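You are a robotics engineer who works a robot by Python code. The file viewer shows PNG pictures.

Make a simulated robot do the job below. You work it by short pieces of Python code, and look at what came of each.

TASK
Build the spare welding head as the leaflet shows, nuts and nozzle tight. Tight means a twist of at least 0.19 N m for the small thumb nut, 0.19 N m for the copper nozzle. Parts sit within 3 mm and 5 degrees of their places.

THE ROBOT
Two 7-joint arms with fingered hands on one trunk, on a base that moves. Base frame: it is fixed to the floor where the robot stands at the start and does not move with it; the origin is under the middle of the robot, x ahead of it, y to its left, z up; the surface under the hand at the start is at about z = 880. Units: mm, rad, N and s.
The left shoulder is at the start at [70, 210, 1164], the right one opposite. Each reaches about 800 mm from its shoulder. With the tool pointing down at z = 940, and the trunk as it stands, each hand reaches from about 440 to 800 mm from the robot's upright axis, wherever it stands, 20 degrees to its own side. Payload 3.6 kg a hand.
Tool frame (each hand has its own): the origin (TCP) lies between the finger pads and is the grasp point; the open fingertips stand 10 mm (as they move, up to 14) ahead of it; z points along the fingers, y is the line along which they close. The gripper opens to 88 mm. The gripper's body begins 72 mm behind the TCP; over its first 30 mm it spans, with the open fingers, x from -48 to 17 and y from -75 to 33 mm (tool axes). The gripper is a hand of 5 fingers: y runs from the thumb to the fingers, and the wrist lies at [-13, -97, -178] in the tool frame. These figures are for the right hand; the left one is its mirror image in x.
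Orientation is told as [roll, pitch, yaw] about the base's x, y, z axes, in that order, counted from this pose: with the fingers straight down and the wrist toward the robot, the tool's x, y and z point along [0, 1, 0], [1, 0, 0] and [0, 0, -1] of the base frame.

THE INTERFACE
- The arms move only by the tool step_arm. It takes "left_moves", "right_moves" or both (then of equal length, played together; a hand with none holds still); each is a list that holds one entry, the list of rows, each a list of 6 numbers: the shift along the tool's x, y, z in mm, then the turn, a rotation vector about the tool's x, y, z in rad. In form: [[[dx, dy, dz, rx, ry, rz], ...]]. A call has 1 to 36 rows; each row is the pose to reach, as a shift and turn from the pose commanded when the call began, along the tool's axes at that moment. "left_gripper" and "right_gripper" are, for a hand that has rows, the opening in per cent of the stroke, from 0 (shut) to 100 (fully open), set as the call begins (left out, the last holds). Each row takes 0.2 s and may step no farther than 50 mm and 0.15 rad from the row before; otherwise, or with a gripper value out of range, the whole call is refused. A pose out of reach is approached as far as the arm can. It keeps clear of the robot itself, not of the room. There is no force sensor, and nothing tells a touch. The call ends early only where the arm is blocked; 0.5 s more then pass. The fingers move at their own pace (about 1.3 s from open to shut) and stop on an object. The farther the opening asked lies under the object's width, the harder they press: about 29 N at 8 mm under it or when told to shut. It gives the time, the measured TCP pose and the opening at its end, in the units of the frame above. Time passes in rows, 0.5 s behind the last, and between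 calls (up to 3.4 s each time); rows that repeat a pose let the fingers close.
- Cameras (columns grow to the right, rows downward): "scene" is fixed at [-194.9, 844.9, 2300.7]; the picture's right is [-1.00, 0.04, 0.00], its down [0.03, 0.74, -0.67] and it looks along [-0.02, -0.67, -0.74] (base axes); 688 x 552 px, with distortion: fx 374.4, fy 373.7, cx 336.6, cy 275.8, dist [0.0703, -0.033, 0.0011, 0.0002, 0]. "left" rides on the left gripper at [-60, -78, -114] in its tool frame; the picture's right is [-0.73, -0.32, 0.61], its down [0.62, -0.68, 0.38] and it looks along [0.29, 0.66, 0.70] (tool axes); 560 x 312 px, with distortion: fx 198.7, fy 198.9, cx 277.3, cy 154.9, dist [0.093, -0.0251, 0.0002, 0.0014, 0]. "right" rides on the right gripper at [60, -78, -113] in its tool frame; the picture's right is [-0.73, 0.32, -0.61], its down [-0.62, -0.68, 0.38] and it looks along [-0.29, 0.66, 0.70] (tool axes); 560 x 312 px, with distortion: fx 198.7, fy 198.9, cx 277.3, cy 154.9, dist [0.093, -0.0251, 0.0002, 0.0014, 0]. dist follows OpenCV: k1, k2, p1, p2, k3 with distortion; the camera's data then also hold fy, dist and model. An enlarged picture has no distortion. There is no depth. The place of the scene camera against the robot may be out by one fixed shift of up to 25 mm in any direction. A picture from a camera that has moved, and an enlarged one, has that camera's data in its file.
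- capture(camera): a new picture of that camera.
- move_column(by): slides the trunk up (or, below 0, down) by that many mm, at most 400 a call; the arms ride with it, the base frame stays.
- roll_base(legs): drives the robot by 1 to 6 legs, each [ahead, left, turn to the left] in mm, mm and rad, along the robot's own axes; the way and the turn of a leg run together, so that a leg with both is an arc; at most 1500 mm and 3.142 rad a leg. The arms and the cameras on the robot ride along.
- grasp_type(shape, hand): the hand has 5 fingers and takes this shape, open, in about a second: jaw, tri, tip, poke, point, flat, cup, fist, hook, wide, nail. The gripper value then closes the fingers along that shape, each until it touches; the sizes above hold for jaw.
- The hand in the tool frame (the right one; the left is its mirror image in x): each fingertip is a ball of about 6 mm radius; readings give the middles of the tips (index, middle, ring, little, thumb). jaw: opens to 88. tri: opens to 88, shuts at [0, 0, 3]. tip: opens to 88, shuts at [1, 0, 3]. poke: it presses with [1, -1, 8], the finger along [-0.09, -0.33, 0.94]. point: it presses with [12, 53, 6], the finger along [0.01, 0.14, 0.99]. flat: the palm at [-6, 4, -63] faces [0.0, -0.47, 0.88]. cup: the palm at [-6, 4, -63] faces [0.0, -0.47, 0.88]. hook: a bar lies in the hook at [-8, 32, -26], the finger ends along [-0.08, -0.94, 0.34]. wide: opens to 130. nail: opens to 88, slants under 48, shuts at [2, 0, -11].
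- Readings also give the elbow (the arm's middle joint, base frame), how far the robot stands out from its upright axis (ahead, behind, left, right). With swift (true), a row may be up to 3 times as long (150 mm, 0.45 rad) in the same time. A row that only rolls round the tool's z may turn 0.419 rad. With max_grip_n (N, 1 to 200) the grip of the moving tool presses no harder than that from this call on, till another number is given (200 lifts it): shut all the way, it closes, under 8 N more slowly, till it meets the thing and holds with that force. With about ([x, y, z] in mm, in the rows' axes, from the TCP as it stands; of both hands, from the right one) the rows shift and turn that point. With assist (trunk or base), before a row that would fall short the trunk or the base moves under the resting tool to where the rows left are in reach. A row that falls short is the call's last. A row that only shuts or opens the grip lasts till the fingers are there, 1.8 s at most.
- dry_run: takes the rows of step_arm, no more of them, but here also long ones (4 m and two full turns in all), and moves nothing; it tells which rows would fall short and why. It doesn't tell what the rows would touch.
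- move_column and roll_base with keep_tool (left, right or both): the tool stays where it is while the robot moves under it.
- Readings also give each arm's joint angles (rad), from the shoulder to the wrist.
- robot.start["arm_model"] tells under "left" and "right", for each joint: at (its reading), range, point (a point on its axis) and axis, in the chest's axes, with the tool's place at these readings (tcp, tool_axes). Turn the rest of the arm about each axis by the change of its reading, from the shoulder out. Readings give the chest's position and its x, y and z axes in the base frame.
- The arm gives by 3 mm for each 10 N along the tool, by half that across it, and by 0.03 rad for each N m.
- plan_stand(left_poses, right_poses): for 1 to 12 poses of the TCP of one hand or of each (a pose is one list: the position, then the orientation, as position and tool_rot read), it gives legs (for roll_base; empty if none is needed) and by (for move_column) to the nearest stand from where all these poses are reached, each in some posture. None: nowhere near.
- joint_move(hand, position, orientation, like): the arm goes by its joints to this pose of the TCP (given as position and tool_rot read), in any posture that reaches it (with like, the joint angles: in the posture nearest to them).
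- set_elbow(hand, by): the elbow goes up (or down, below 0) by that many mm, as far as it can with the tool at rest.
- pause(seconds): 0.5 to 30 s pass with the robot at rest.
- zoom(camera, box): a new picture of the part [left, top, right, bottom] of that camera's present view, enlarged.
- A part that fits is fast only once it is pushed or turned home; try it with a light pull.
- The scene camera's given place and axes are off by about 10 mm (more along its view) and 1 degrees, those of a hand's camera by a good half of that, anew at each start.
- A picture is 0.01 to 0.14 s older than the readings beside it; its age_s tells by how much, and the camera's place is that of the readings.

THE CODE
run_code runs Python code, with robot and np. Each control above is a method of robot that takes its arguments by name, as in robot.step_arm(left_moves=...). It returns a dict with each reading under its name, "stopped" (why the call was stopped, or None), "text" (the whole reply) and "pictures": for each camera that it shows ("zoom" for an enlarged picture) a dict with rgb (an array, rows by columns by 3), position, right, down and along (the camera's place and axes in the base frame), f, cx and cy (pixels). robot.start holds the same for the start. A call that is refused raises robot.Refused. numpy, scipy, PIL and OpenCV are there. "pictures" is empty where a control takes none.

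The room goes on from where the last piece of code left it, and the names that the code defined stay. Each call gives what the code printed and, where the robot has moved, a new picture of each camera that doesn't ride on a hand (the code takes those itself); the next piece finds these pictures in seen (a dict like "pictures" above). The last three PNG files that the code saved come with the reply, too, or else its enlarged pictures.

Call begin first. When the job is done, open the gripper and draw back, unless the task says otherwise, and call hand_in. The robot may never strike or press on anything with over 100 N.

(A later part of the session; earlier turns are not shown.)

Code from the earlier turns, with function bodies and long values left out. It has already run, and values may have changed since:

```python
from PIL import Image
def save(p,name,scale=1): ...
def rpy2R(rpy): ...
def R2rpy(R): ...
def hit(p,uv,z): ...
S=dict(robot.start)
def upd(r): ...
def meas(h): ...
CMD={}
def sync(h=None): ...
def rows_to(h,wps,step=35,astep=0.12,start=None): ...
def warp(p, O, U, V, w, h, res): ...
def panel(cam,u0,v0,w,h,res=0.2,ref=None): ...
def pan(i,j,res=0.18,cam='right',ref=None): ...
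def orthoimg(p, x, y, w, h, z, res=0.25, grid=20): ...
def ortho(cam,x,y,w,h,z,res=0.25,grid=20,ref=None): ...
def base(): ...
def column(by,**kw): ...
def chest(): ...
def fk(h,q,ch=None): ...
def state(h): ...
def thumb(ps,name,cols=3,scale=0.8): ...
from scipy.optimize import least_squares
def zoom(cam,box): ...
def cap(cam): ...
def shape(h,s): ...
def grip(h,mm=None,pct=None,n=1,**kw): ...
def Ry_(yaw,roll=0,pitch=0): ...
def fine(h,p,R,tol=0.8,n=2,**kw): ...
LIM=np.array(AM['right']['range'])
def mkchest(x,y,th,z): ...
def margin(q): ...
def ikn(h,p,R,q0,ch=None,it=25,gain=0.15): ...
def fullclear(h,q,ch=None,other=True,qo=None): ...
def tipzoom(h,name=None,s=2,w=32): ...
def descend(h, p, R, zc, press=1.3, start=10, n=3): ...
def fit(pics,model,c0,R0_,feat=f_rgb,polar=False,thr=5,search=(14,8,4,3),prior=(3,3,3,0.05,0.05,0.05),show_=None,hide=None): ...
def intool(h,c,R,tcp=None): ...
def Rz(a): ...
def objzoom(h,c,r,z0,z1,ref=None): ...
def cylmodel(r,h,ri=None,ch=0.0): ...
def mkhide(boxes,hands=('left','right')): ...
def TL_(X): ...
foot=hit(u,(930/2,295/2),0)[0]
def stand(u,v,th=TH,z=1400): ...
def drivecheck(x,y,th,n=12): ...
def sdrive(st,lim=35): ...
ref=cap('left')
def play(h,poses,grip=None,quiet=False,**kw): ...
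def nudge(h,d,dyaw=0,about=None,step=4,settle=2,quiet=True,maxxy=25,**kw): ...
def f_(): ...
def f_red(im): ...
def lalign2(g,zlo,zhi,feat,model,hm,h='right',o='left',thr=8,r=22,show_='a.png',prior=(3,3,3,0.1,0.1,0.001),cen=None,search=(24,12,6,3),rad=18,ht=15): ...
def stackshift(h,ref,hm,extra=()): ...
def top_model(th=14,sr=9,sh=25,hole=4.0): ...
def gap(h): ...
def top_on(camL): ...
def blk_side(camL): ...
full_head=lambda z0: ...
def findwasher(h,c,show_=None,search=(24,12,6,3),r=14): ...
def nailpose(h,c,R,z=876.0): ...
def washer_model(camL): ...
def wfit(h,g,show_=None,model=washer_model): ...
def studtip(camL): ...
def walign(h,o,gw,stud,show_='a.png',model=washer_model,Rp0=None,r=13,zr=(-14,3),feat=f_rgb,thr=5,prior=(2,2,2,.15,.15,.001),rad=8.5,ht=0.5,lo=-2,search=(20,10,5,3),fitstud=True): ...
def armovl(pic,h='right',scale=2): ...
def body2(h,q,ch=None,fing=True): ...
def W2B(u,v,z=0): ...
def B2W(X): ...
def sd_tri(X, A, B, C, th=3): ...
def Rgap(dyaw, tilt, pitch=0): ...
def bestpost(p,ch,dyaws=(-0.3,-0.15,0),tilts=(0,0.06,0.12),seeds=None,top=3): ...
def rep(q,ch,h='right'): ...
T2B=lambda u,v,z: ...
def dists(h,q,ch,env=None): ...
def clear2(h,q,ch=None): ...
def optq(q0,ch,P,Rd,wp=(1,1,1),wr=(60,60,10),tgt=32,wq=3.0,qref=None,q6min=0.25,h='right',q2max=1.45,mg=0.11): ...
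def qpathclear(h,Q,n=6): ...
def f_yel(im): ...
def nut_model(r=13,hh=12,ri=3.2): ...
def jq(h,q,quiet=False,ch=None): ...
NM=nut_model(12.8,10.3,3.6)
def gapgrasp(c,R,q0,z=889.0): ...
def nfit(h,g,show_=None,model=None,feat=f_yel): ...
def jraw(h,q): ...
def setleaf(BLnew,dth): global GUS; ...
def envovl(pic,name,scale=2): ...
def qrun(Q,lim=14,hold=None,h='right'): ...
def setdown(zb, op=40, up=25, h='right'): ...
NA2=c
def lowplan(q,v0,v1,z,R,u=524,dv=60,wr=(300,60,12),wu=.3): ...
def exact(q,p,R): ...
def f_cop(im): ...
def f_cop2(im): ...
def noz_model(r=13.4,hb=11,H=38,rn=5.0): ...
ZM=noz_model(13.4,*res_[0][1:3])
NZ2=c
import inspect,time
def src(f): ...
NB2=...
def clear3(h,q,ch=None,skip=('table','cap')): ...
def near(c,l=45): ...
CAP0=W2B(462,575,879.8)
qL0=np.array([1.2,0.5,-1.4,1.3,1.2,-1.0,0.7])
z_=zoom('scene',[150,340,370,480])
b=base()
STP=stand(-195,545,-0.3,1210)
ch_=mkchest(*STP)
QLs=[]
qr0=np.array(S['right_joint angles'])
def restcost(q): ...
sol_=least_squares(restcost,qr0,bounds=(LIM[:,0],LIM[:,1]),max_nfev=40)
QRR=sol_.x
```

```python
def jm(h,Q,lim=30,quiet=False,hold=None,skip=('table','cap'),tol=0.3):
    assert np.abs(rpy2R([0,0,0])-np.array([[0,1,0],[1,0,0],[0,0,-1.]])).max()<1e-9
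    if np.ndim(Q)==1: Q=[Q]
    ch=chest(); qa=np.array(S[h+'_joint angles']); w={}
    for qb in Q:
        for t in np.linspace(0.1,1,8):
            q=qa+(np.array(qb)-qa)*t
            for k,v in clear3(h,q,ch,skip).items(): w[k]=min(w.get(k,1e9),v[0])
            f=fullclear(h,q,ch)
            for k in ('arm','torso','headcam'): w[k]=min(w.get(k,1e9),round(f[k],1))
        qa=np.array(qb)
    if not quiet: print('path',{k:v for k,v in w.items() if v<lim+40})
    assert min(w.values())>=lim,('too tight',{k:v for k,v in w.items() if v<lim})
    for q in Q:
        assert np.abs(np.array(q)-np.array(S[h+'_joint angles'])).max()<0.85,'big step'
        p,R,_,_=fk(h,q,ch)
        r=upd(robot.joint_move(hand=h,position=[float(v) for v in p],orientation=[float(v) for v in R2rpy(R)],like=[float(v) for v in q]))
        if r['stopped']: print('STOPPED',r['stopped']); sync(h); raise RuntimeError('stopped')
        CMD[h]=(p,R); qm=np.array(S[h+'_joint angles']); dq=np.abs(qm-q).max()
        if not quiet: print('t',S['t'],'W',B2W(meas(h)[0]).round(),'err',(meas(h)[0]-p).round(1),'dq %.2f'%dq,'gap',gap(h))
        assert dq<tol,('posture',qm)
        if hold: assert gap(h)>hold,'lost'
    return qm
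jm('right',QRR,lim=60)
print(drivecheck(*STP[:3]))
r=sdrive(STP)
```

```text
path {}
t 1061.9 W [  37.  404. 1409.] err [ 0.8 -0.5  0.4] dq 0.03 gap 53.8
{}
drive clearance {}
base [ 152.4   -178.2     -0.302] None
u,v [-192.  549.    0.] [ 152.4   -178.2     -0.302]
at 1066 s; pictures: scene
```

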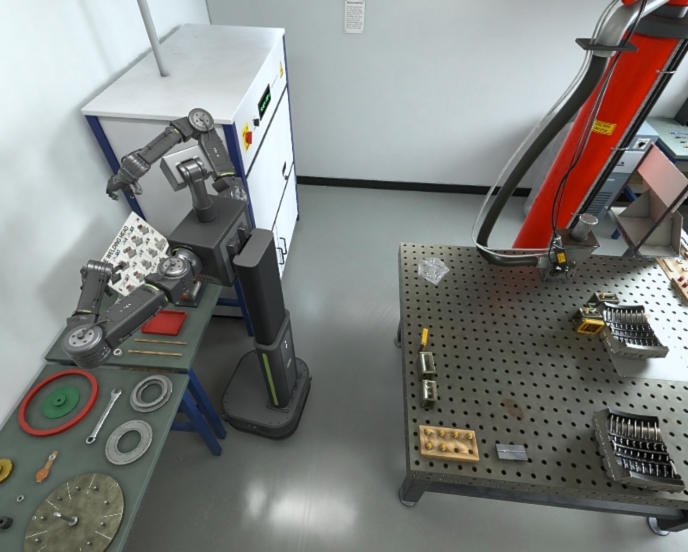

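```python
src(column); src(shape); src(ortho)
b=base(); ch_=mkchest(b[0],b[1],b[2],1215)
for h in ('left','right'): print(h,B2W(fk(h,S[h+'_joint angles'],ch_)[0]).round(),near(clear3(h,S[h+'_joint angles'],ch_,()),150))
print(S['chest position'])
```

```text
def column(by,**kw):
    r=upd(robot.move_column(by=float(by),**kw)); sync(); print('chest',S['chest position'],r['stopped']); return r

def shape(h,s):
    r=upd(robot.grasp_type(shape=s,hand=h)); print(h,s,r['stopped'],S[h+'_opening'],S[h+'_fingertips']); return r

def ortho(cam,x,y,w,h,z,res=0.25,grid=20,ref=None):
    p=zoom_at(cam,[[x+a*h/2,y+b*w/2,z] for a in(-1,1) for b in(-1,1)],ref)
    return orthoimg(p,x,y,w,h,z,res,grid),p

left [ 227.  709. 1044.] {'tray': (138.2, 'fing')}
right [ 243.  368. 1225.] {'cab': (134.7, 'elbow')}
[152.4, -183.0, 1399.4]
at 1066 s; pictures: none, as the robot has not moved
```

```python
column(1215-S['chest position'][2]); upd(robot.pause(seconds=0.6)); sync()
shape('left','tri'); grip('left',40,n=2,max_grip_n=200)
p_=cap('left'); save(p_,'a.png')
state('left')
```

```text
chest [152.2, -182.3, 1216.1] None
left tri None 79.9 [[-6.5, 46.6, 3.4], [7.5, 46.5, 3.4], [21.0, -6.4, -47.4], [30.7, -7.2, -52.2], [-0.9, -48.0, 2.1]]
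left opening 39.2 [[-6.5, 26.0, 2.7], [7.7, 25.8, 3.3], [-0.2, -26.5, 2.5]]
left q [1.724, 1.419, -1.705, 2.513, 1.065, -1.176, 1.011] elbow [439.4, 261.4, 1222.6] {'table': (172, 'fing'), 'cab': (695, 'cam'), 'wall': (317, 'fing'), 'leaf': (155, 'fing'), 'head': (282, 'fing'), 'tray': (156, 'fing'), 'parts': (471, 'fing'), 'studL': (245, 'cam'), 'studR': (320, 'cam'), 'blk1': (251, 'fing'), 'gusL': (224, 'fing'), 'gusR': (472, 'fing'), 'blk2': (247, 'cam'), 'lug': (293, 'cam'), 'stub': (273, 'cam'), 'cap': (255, 'fing')}
at 1073 s; pictures: scene, a.png
```

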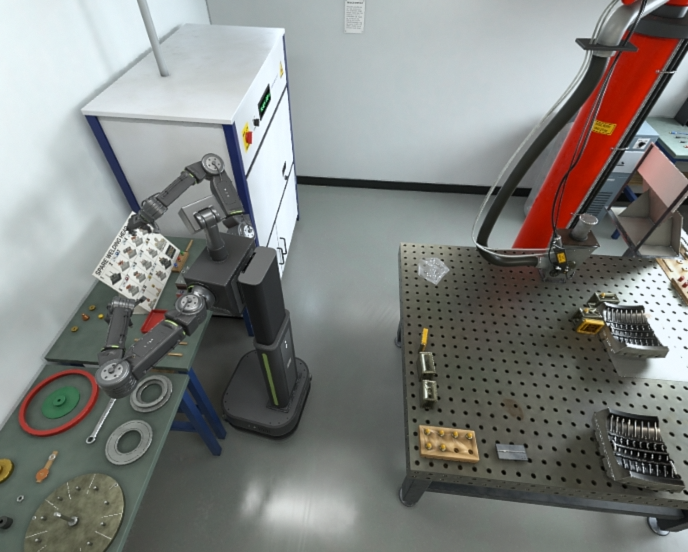

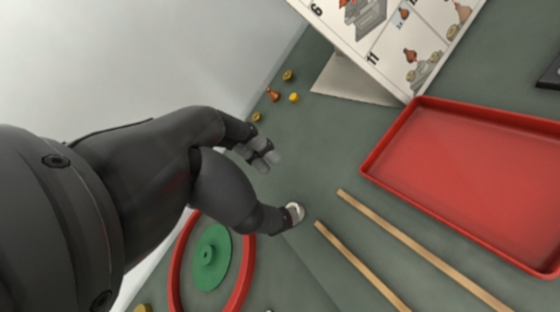

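```python
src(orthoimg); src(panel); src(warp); print(type(pan),type(ref))
import os,glob; print(sorted(glob.glob('*.png')))
im_=orthoimg(p_,690,-170,400,520,879.8,0.5,50); (im_ if hasattr(im_,'save') else Image.fromarray(im_)).save('a.png')
```

```text
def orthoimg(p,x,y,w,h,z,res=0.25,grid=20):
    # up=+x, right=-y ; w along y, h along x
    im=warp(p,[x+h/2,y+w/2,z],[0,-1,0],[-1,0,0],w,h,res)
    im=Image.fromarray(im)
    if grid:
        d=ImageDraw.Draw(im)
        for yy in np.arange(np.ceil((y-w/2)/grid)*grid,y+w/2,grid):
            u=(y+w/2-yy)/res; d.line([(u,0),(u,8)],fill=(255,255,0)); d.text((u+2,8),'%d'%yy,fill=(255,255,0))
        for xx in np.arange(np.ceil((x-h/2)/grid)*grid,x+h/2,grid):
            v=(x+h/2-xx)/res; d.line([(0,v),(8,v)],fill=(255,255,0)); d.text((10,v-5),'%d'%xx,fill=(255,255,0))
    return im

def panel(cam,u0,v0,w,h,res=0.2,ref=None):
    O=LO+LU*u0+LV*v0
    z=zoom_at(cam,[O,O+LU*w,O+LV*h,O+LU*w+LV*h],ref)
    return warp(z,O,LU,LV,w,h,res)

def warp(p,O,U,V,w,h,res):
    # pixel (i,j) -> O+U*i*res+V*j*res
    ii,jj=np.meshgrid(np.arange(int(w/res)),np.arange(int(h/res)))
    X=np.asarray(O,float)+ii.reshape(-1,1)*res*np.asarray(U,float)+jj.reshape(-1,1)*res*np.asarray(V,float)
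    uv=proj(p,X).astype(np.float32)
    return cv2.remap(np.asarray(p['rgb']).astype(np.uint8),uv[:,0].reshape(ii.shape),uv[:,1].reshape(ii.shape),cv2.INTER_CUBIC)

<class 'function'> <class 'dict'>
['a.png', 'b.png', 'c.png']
at 1073 s; pictures: a.png
```

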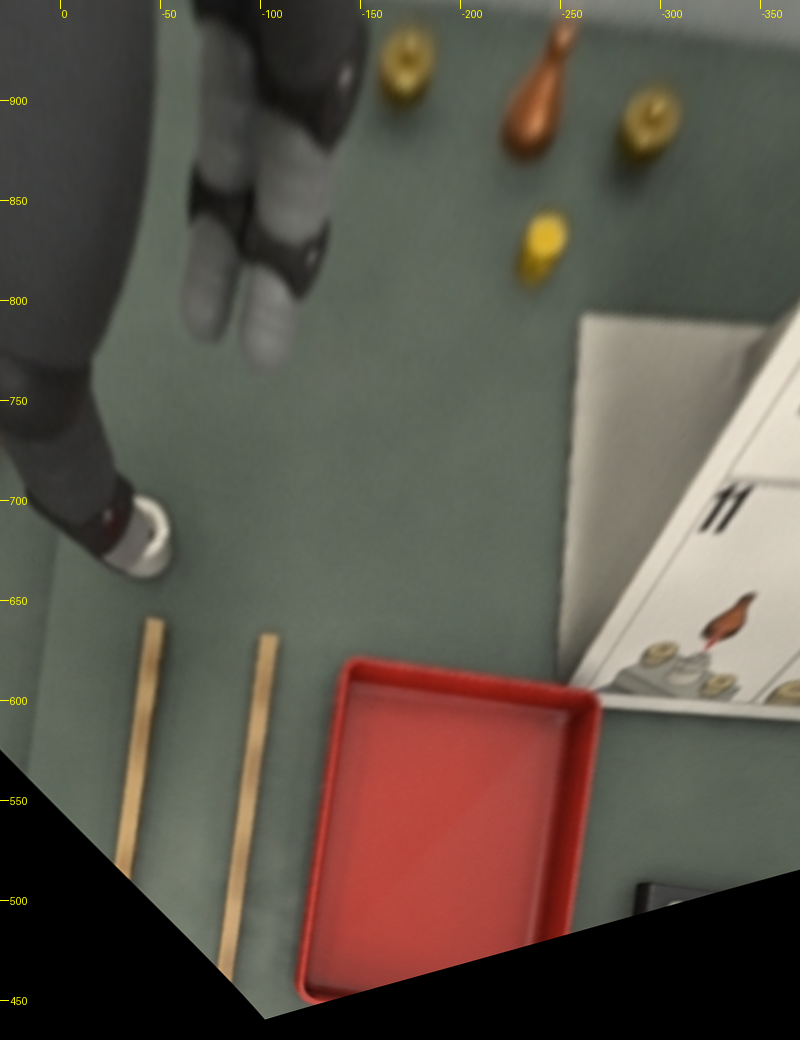

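```python
def lgo(h,wps,lim=12,step=25,astep=0.1,chunk=8,skip=('table','cap'),settle=2,quiet=False,**kw):
    assert np.abs(rpy2R([0,0,0])-np.array([[0,1,0],[1,0,0],[0,0,-1.]])).max()<1e-9
    ps=rows_to(h,wps,step,astep); ch=chest(); W={}
    def chk(q,pl):
        w={}
        for p,R in pl:
            q,ep,er=ikn(h,p,R,q,ch,it=1)
            assert ep<2 and er<0.02,('reach',B2W(p).round(),ep,er,q.round(2))
            for k,v in clear3(h,q,ch,skip).items(): w[k]=min(w.get(k,1e9),v[0])
            f=fullclear(h,q,ch)
            for k in ('arm',): w[k]=min(w.get(k,1e9),round(f[k],1))
        assert min(w.values())>=lim,('too tight',{k:v for k,v in w.items() if v<lim})
        return w
    W=chk(np.array(S[h+'_joint angles']),ps)
    for i in range(0,len(ps),chunk):
        c_=ps[i:i+chunk]
        if i: chk(np.array(S[h+'_joint angles']),c_)
        r=play(h,c_+([c_[-1]]*settle if i+chunk>=len(ps) else []),quiet=True,**kw)
        if r['stopped']: raise RuntimeError('stopped')
    if not quiet: print(h,'t',S['t'],'W',B2W(meas(h)[0]).round(1),'err',(meas(h)[0]-CMD[h][0]).round(1),'gap',gap(h),'q',np.round(S[h+'_joint angles'],2),{k:v for k,v in W.items() if v<45})
def locate(h,c,model,feat,rad=32,ht=16,show_='a.png',z=879.8,search=(30,16,8,4,3)):
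    z_=objzoom(h,c,rad,z-1,z+ht)
    c2,_,info=fit([z_],model,np.r_[c[:2],z],np.eye(3),feat,False,6,search=search,prior=(6,6,0.01,1e-4,1e-4,1e-4),show_=show_,hide=mkhide([],(h,)))
    print('found',c2.round(1),B2W(c2).round(1),'moved',(c2-np.r_[c[:2],z]).round(1),info); return c2
lgo('left',[(W2B(400,690,990),Ry_(-0.4)),(np.r_[NA2[:2]-[15,0],930],Ry_(-0.4))])
cA=locate('left',NA2,NM,f_yel)
```

```text
left t 1076.9 W [523.7 651.3 929.1] err [-1.7  0.1 -0.9] gap 52.4 q [ 1.44  0.59 -1.71  1.06  1.24 -0.76  0.56] {'wall': 29.1}
found [ 904.  -170.2  879.8] [541.9 652.5 879.8] moved [ 1.4 -1.1  0. ] [(72, 53)]
at 1077 s; pictures: scene, a.png
```

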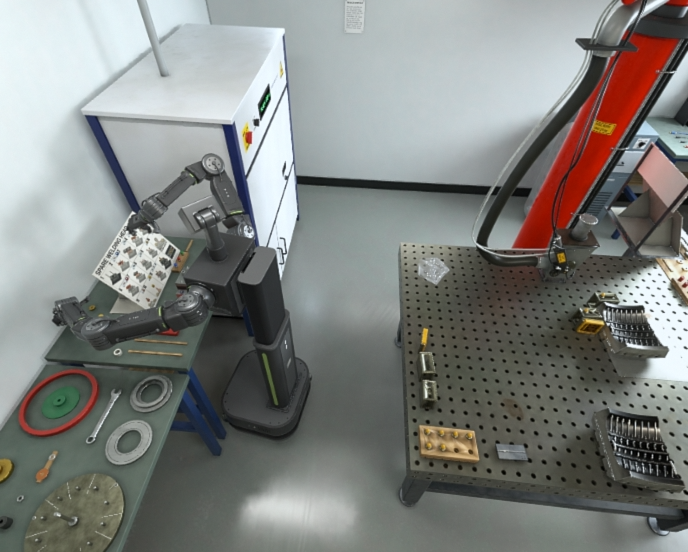

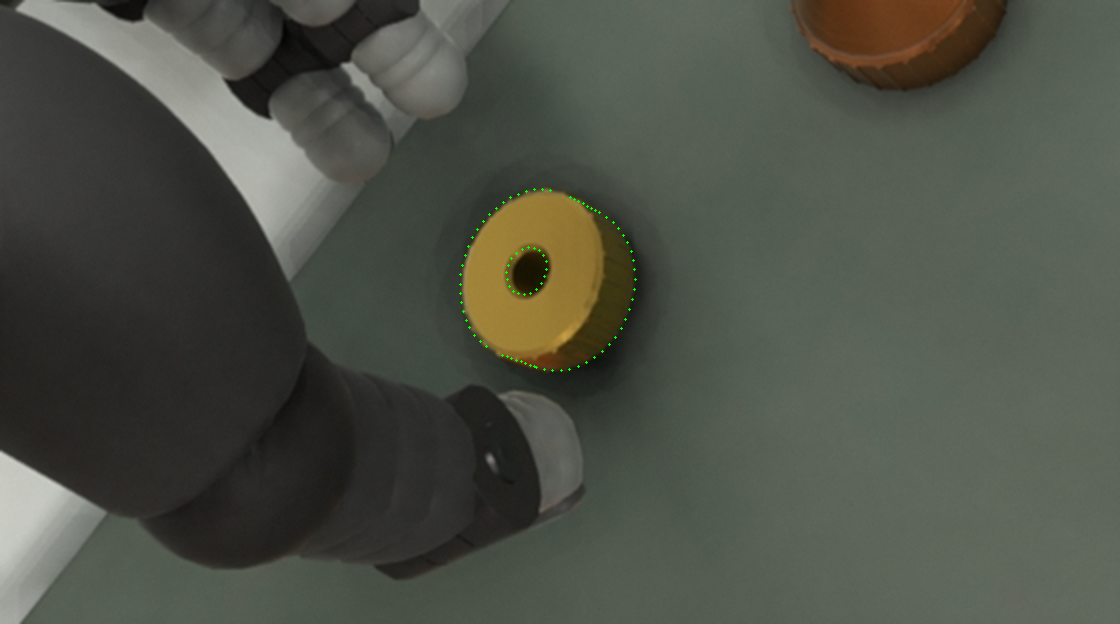

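```python
def pick(h,c,R,N=10,zc=889.5,press=0.6,lift=8,lim=8,off=(0,0,0)):
    p=np.r_[c[:2],zc]-R@np.array([off[0],off[1],0.]); p[2]=zc
    lgo(h,[(np.r_[p[:2],max(meas(h)[0][2],zc+25)],R),(np.r_[p[:2],zc+10],R)],lim=lim,step=12,settle=0,quiet=True)
    descend(h,p,R,zc,press=press,start=9,n=2)
    grip(h,pct=0,n=4,max_grip_n=N); g=intool(h,np.r_[c[:2],879.8],np.eye(3),meas(h)); print('gap',gap(h),'nominal',g[0].round(1))
    if lift: nudge(h,[0,0,lift],step=4)
    return g
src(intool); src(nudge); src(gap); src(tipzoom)
gA=pick('left',cA,Ry_(-0.4),N=5)
gA,z1_=nfit('left',gA,'a.png')
```

```text
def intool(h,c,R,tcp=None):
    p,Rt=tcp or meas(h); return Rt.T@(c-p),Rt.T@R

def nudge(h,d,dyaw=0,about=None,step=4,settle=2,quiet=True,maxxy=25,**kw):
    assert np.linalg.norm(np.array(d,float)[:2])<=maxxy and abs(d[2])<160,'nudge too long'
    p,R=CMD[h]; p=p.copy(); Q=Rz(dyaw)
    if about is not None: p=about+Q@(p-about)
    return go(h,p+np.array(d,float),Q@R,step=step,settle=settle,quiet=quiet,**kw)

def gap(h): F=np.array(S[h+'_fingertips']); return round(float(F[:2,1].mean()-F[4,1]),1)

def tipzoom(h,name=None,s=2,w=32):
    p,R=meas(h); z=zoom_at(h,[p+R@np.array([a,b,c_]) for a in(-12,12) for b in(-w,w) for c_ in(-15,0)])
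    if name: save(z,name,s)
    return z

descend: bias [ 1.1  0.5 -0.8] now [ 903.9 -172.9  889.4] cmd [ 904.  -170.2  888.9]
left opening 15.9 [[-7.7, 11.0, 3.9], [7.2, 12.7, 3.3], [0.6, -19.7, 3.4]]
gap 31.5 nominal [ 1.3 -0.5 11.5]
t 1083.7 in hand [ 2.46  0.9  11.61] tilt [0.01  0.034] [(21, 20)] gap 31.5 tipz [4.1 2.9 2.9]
at 1084 s; pictures: scene, a.png
```

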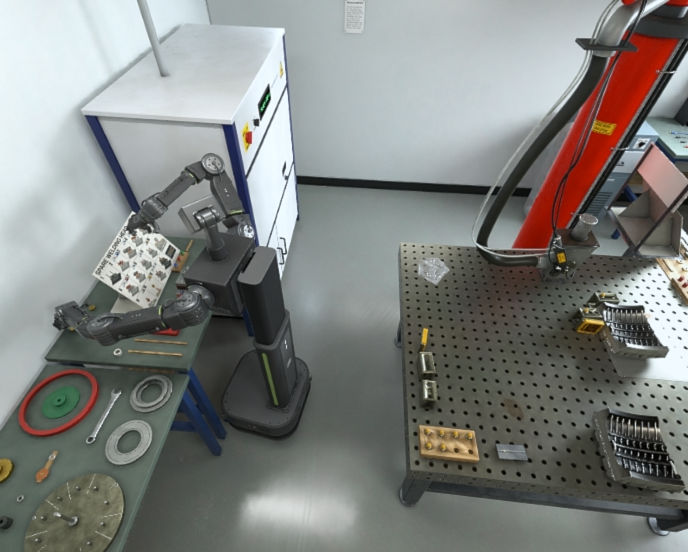

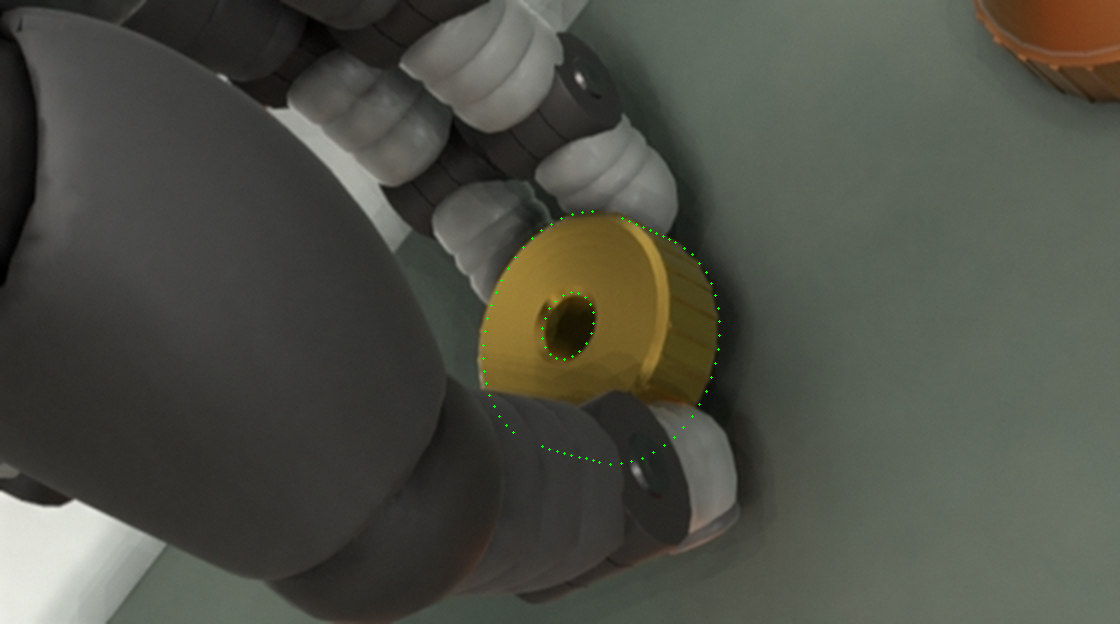

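```python
zc_=CMD['left'][0][2]
lgo('left',[(np.array([820,-150,zc_]),Ry_(-0.4)),(np.array([700,-120,zc_]),Ry_(-0.6))],lim=10,step=25)
gA,z1_=nfit('left',gA,'a.png')
for i in range(3):
    upd(robot.pause(seconds=8)); gA,z1_=nfit('left',gA,'b.png')
print(S['left_fingertips'])
```

```text
left t 1086.9 W [332.1 672.1 898.7] err [-1.4 -3.1  1.8] gap 30.7 q [ 1.4   1.07 -1.83  1.98  0.77 -0.78  0.97] {'wall': 34.2}
t 1086.9 in hand [ 3.19  1.15 11.65] tilt [-0.02   0.074] [(20, 18)] gap 30.7 tipz [3.1 3.4 2.8]
t 1094.9 in hand [ 2.98  2.04 11.44] tilt [-0.051  0.087] [(22, 20)] gap 30.1 tipz [2.7 4.2 3. ]
t 1102.9 in hand [ 3.01  1.78 11.65] tilt [-0.067  0.101] [(22, 19)] gap 30.8 tipz [2.9 4.2 3.2]
t 1110.9 in hand [ 2.92  1.91 11.41] tilt [-0.088  0.116] [(22, 18)] gap 30.8 tipz [2.9 4.2 3.2]
[[-7.6, 11.8, 2.9], [7.0, 13.1, 4.2], [20.3, -5.0, -53.9], [31.1, -5.8, -58.6], [-1.2, -18.3, 3.2]]
at 1111 s; pictures: scene, a.png, b.png
```

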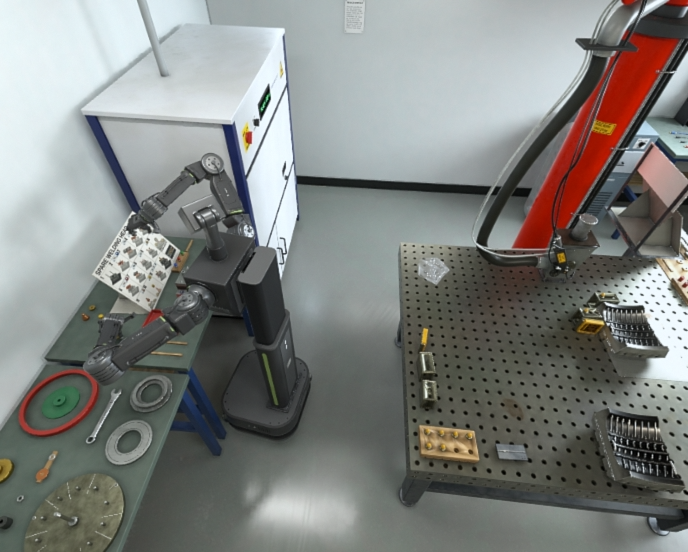

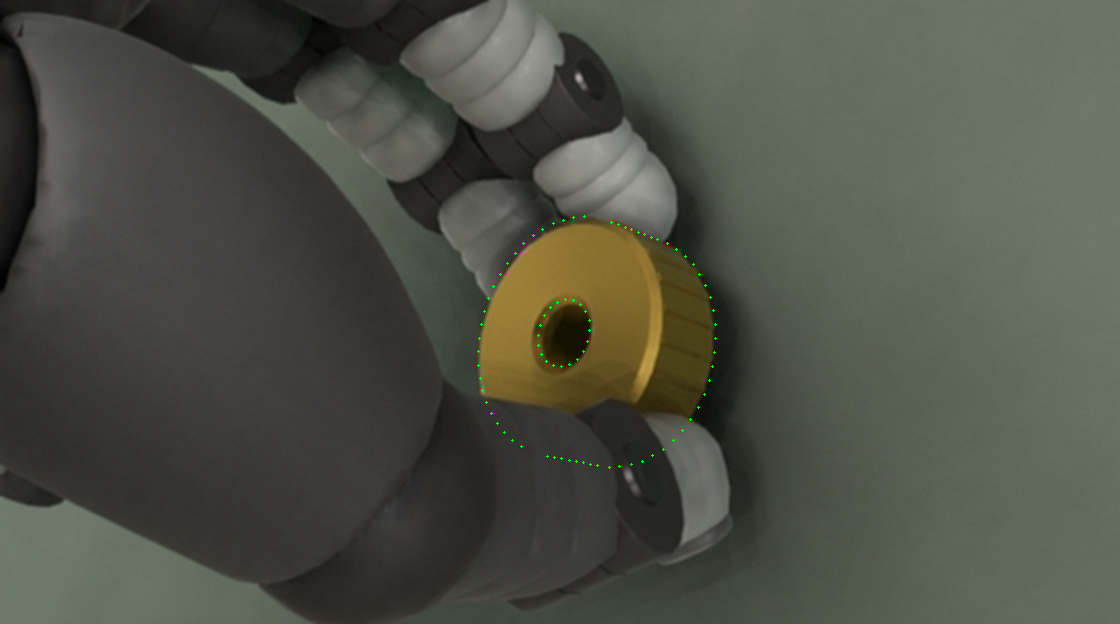

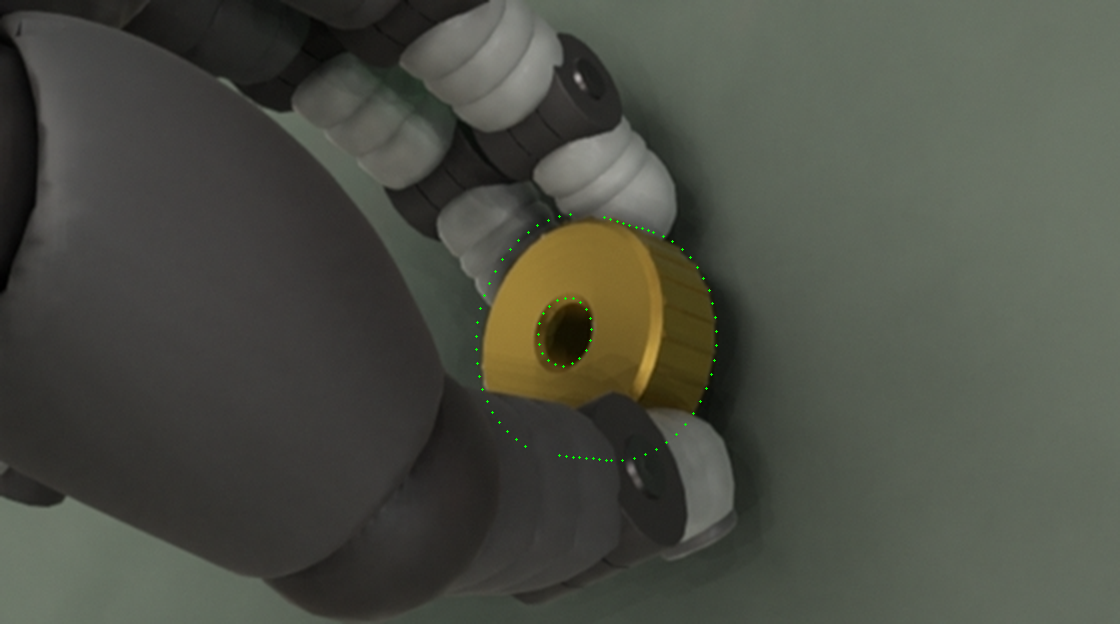

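```python
def putdown(h,zb,op=40,up=30):
    m=meas(h)[0]; nudge(h,[0,0,zb-0.5-CMD[h][0][2]],step=2); print('down at',meas(h)[0]); grip(h,op,n=3,max_grip_n=200); nudge(h,[0,0,up],step=6)
putdown('left',890.3)
NA3=locate('left',np.array([700,-120,879.8]),NM,f_yel)
lgo('left',[(np.array([700,-120,945]),Ry_(-0.6)),(np.r_[NZ2[:2]+[-10,8],945],Ry_(-0.6))])
cZ=locate('left',NZ2,ZM,f_cop2,ht=38,show_='b.png')
```

```text
down at [ 698.2 -122.2  890.7]
left opening 40.2 [[-7.6, 25.8, 3.4], [6.8, 26.1, 2.2], [0.2, -27.3, 1.8]]
found [ 699.3 -120.   879.8] [332.4 675.2 879.8] moved [-0.7  0.   0. ] [(59, 45)]
left t 1119.1 W [516.8 593.  944.8] err [ 0.8 -0.7 -0.2] gap 53.2 q [ 1.46  0.5  -1.7   1.04  1.36 -0.75  0.35] {'wall': 37.5, 'leaf': 28.3}
found [ 881.2 -232.1  879.8] [527.5 588.2 879.8] moved [ 0.8  1.1 -0. ] [(108, 61)]
at 1119 s; pictures: scene, a.png, b.png
```

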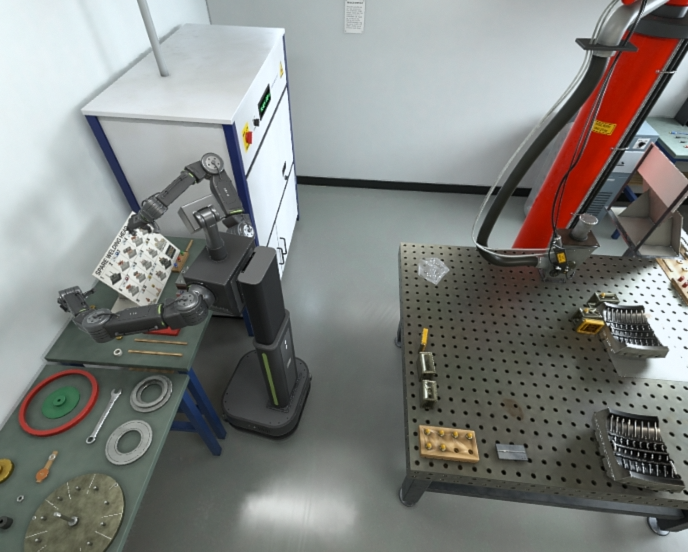

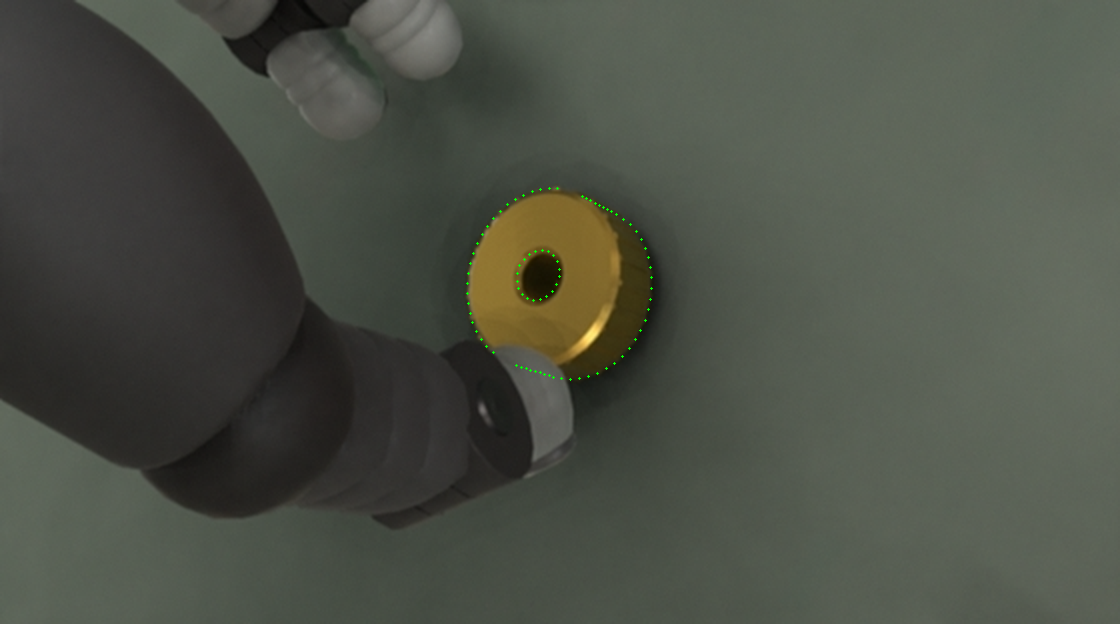

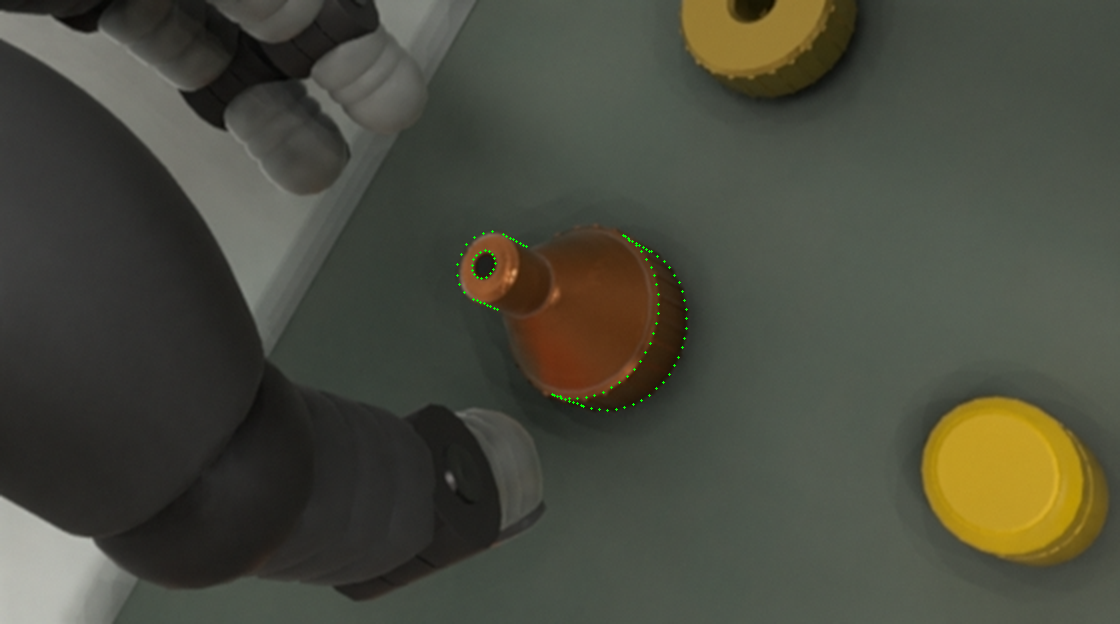

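```python
gZ=pick('left',cZ,Ry_(-0.6),N=5)
z1_=tipzoom('left',w=30); zc_=CMD['left'][0][2]
assert gap('left')>27
lgo('left',[(np.array([875,-175,zc_]),Ry_(-0.6)),(np.array([765,-115,zc_]),Ry_(-0.6))],lim=10,step=25)
z2_=tipzoom('left',w=30)
upd(robot.pause(seconds=20)); z3_=tipzoom('left',w=30); print(gap('left'))
thumb([z1_,z2_,z3_],'a.png',2,1.0)
```

```text
descend: bias [ 1.2 -3.5 -0.4] now [ 880.7 -230.2  890.6] cmd [ 881.2 -232.1  888.9]
left opening 20.6 [[-7.8, 15.2, 4.4], [6.9, 14.9, 2.8], [-0.3, -17.9, 1.8]]
gap 33.0 nominal [-1.3  1.7 11.2]
left t 1130.4 W [395.7 692.6 898.7] err [-0.7  3.9  1.8] gap 33.2 q [ 1.39  1.   -1.78  1.71  0.98 -0.68  0.71] {'wall': 30.4}
33.2
at 1150 s; pictures: scene, a.png
```

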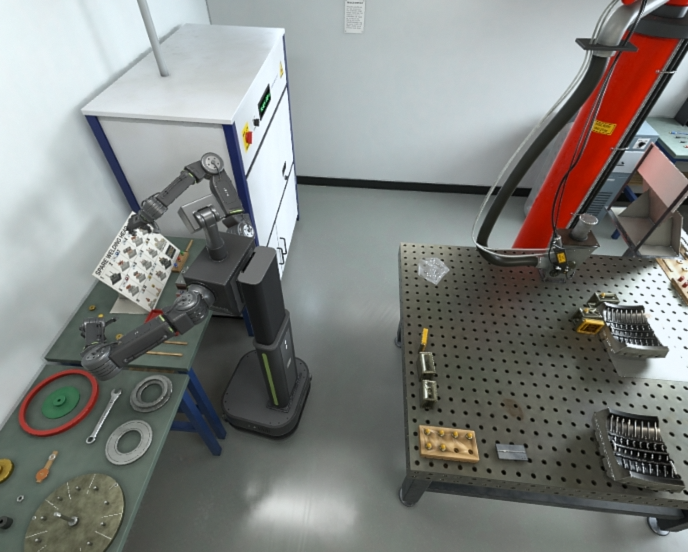

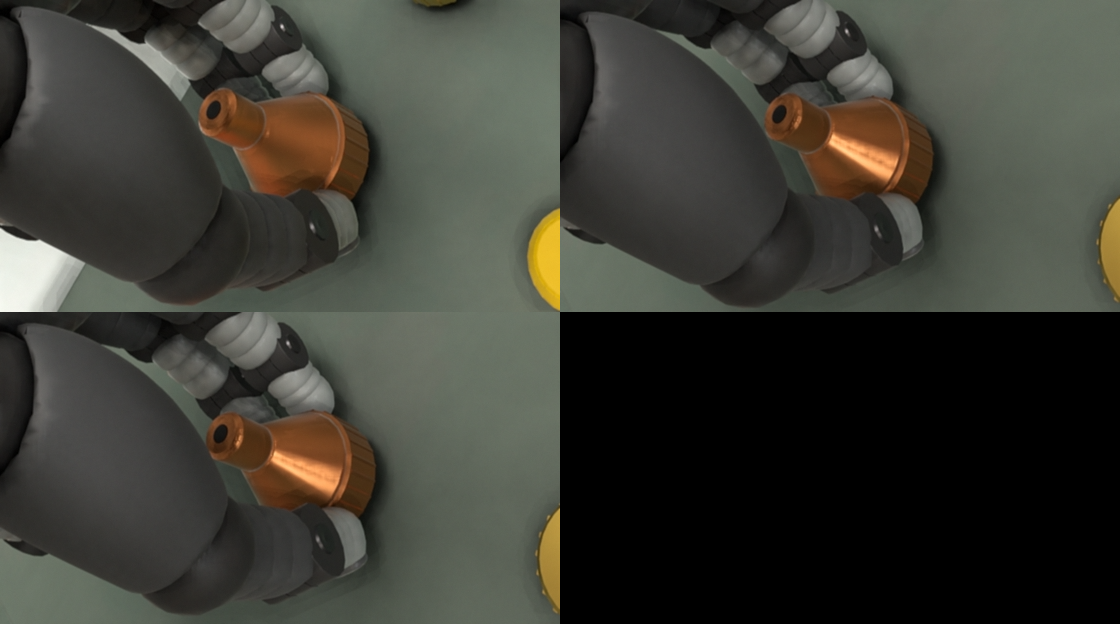

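```python
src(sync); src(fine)
putdown('left',889.6,up=50)
NZ3=locate('left',np.array([765,-112,879.8]),ZM,f_cop2,ht=38,show_='a.png')
sync('left')
lgo('left',[(np.array([860,-190,935]),Ry_(-0.7)),(np.r_[NB2[:2]+[-3,8],925],Ry_(-0.7))])
cB=locate('left',NB2,NM,f_yel,show_='b.png')
```

```text
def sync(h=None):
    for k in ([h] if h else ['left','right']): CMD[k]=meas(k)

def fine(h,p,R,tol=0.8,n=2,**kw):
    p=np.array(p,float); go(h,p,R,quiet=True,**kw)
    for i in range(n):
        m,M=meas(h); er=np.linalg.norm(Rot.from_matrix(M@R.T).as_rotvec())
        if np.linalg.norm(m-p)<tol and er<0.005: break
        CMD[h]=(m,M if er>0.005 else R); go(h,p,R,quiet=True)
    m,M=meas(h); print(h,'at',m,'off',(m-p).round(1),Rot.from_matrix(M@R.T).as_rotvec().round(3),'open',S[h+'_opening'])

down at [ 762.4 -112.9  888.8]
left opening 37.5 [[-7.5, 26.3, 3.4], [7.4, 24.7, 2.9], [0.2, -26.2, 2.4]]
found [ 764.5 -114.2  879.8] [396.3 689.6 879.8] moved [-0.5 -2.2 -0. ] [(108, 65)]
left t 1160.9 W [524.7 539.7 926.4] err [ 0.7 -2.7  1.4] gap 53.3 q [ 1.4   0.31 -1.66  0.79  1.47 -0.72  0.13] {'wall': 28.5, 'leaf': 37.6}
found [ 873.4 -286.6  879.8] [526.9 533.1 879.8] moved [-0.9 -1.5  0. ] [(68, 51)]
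at 1161 s; pictures: scene, a.png, b.png
```

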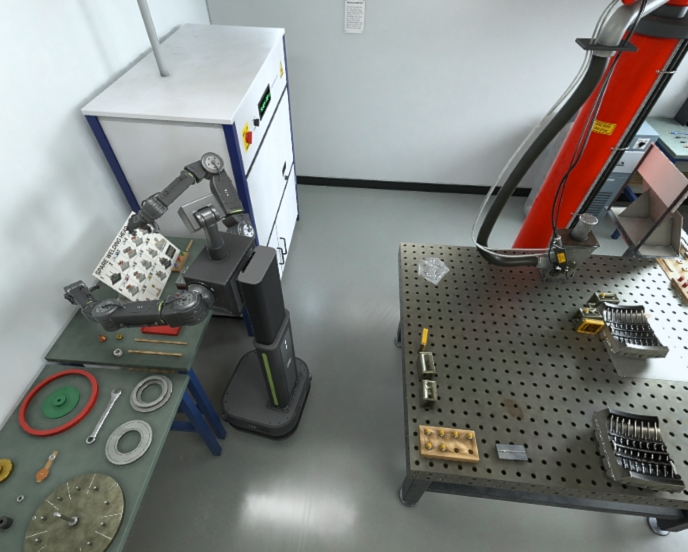

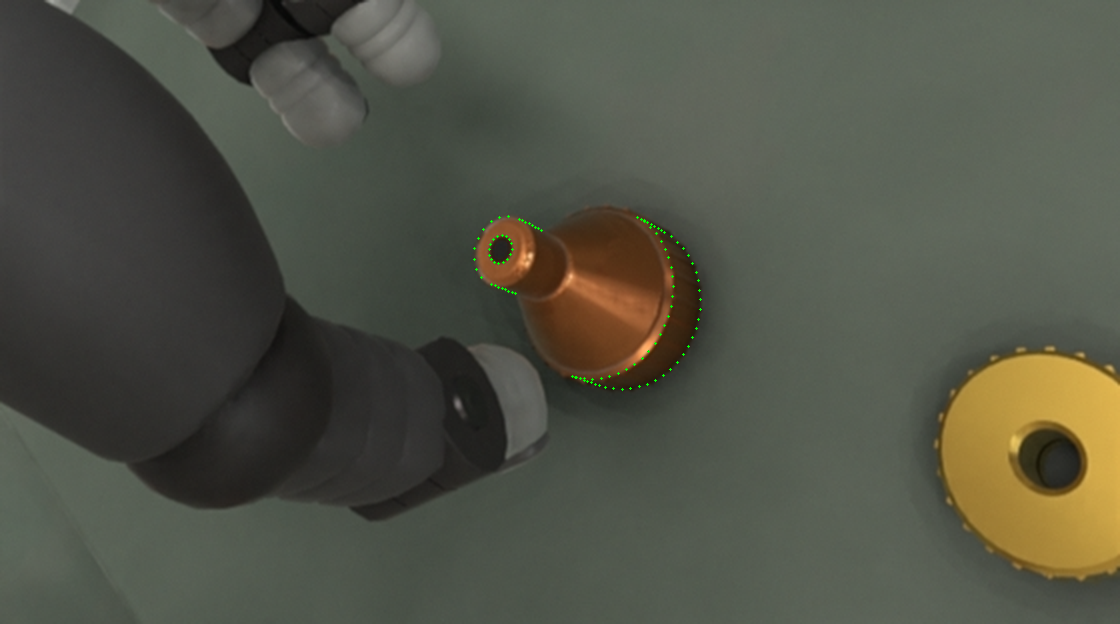

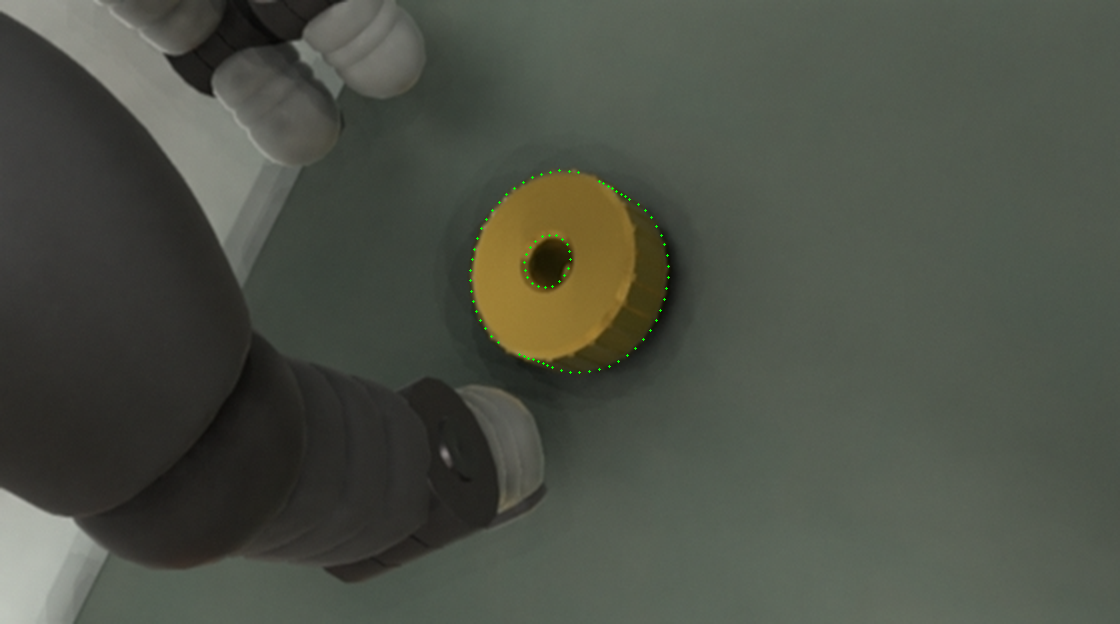

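```python
def pick(h,c,R,N=5,zc=889.5,press=0.6,lift=8,lim=8,off=(0,0,0),zbot=879.8):
    p=np.r_[c[:2],zc]-R@np.array([off[0],off[1],0.]); p[2]=zc
    lgo(h,[(np.r_[p[:2],max(meas(h)[0][2],zc+25)],R),(np.r_[p[:2],zc+14],R)],lim=lim,step=12,settle=4,quiet=True)
    descend(h,p,R,zc,press=press,start=11,n=3)
    grip(h,pct=0,n=4,max_grip_n=N); g=intool(h,np.r_[c[:2],zbot],np.eye(3),meas(h)); print('gap',gap(h),'nominal',g[0].round(1))
    if lift: nudge(h,[0,0,lift],step=4)
    return g
gB=pick('left',cB,Ry_(-0.7))
zc_=CMD['left'][0][2]; assert gap('left')>27
lgo('left',[(np.array([875,-185,zc_]),Ry_(-0.7)),(np.array([695,-178,zc_]),Ry_(-0.8))],lim=10,step=25)
putdown('left',890.0,up=45)
NB3=locate('left',np.array([695,-178,879.8]),NM,f_yel)
```

```text
descend: bias [ 0.4 -1.4  1.2] now [ 871.6 -286.8  889.9] cmd [ 873.4 -286.6  888.9]
left opening 17.8 [[-7.2, 12.2, 3.3], [7.8, 12.8, 3.5], [-0.5, -19.3, 2.2]]
gap 31.8 nominal [-0.9  1.  10.2]
left t 1173.0 W [335.  618.2 897.8] err [-0.7  1.1  0.9] gap 31.3 q [ 1.33  0.94 -1.75  1.89  0.86 -0.74  0.76] {'wall': 27.5, 'tray': 44.9}
down at [ 694.2 -178.8  890.3]
left opening 42.8 [[-8.5, 28.7, 4.1], [6.6, 27.8, 3.4], [0.0, -27.6, 2.4]]
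found [ 699.6 -181.   879.8] [340.8 614.8 879.8] moved [ 4.6 -3.  -0. ] [(69, 59)]
at 1179 s; pictures: scene, a.png
```

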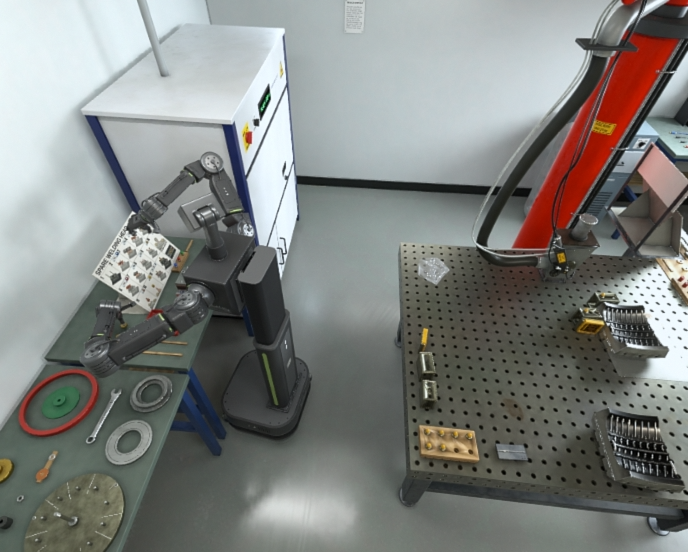

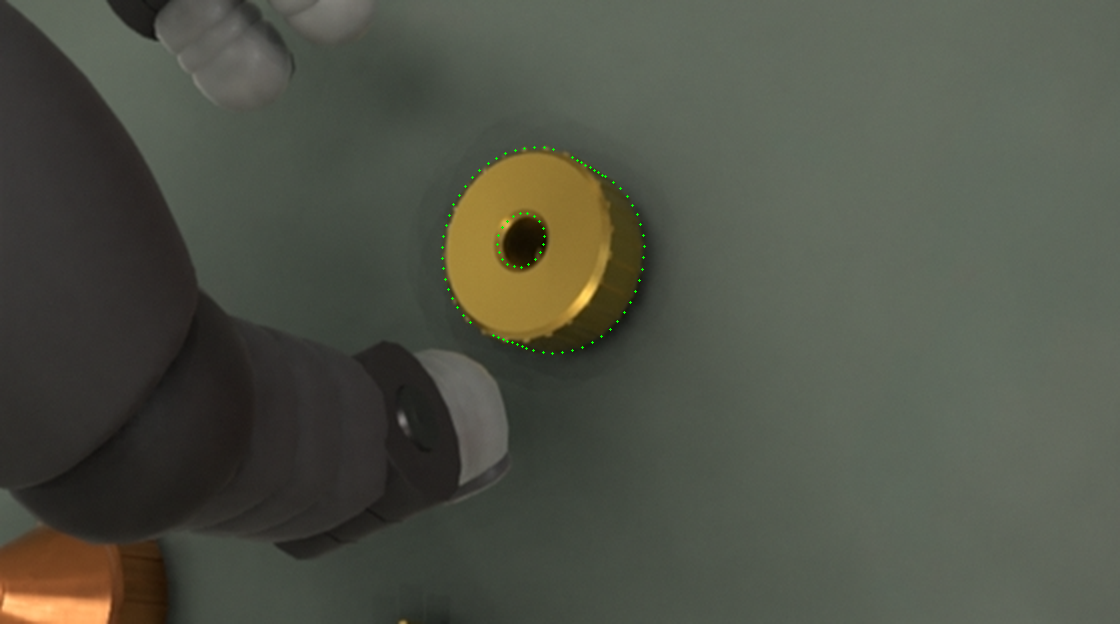

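```python
lgo('left',[(np.array([740,-180,945]),Ry_(-1.1))]); zc1=objzoom('left',CAP0,25,879,905)
lgo('left',[(np.r_[CAP0[:2]+[0,5],935],Ry_(-1.2))]); zc2=objzoom('left',CAP0,25,879,905)
best_=[]
for r_ in (7,7.5,8,8.5,9):
    for h_ in (14,16,18,20,22):
        c2,_,info=fit([zc1,zc2],cylmodel(r_,h_),CAP0,np.eye(3),f_yel,False,6,search=(30,16,8,4,3),prior=(6,6,0.01,1e-4,1e-4,1e-4))
        best_.append((sum(i[1] for i in info),r_,h_,c2.round(1),info))
best_.sort(key=lambda x:-x[0]); print(*best_[:5],sep='\n')
_,r_,h_,cC,_=best_[0]
c2,_,info=fit([zc1,zc2],cylmodel(r_,h_),cC,np.eye(3),f_yel,False,6,search=(8,4,3),prior=(6,6,0.01,1e-4,1e-4,1e-4),show_='a.png')
```

```text
left t 1180.4 W [379.3 624.4 947.4] err [-0.9  3.4  2.4] gap 53.6 q [ 1.48  0.92 -1.75  1.68  1.51 -0.68 -0.04] {}
left t 1181.9 W [458.4 578.4 934.2] err [-3.1 -1.1 -0.8] gap 53.6 q [ 1.41  0.59 -1.65  1.13  1.82 -0.77 -0.5 ] {}
(37, 9, 16, array([ 815.3, -235.9,  879.8]), [(16, 3), (40, 34)])
(37, 9, 18, array([ 815.3, -235.9,  879.8]), [(15, 3), (41, 34)])
(37, 9, 20, array([ 815.3, -235.9,  879.8]), [(15, 3), (42, 34)])
(37, 9, 22, array([ 815.3, -235.9,  879.8]), [(15, 3), (41, 34)])
(36, 8.5, 14, array([ 814.7, -235.7,  879.8]), [(15, 5), (51, 31)])
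at 1182 s; pictures: scene, a.png
```

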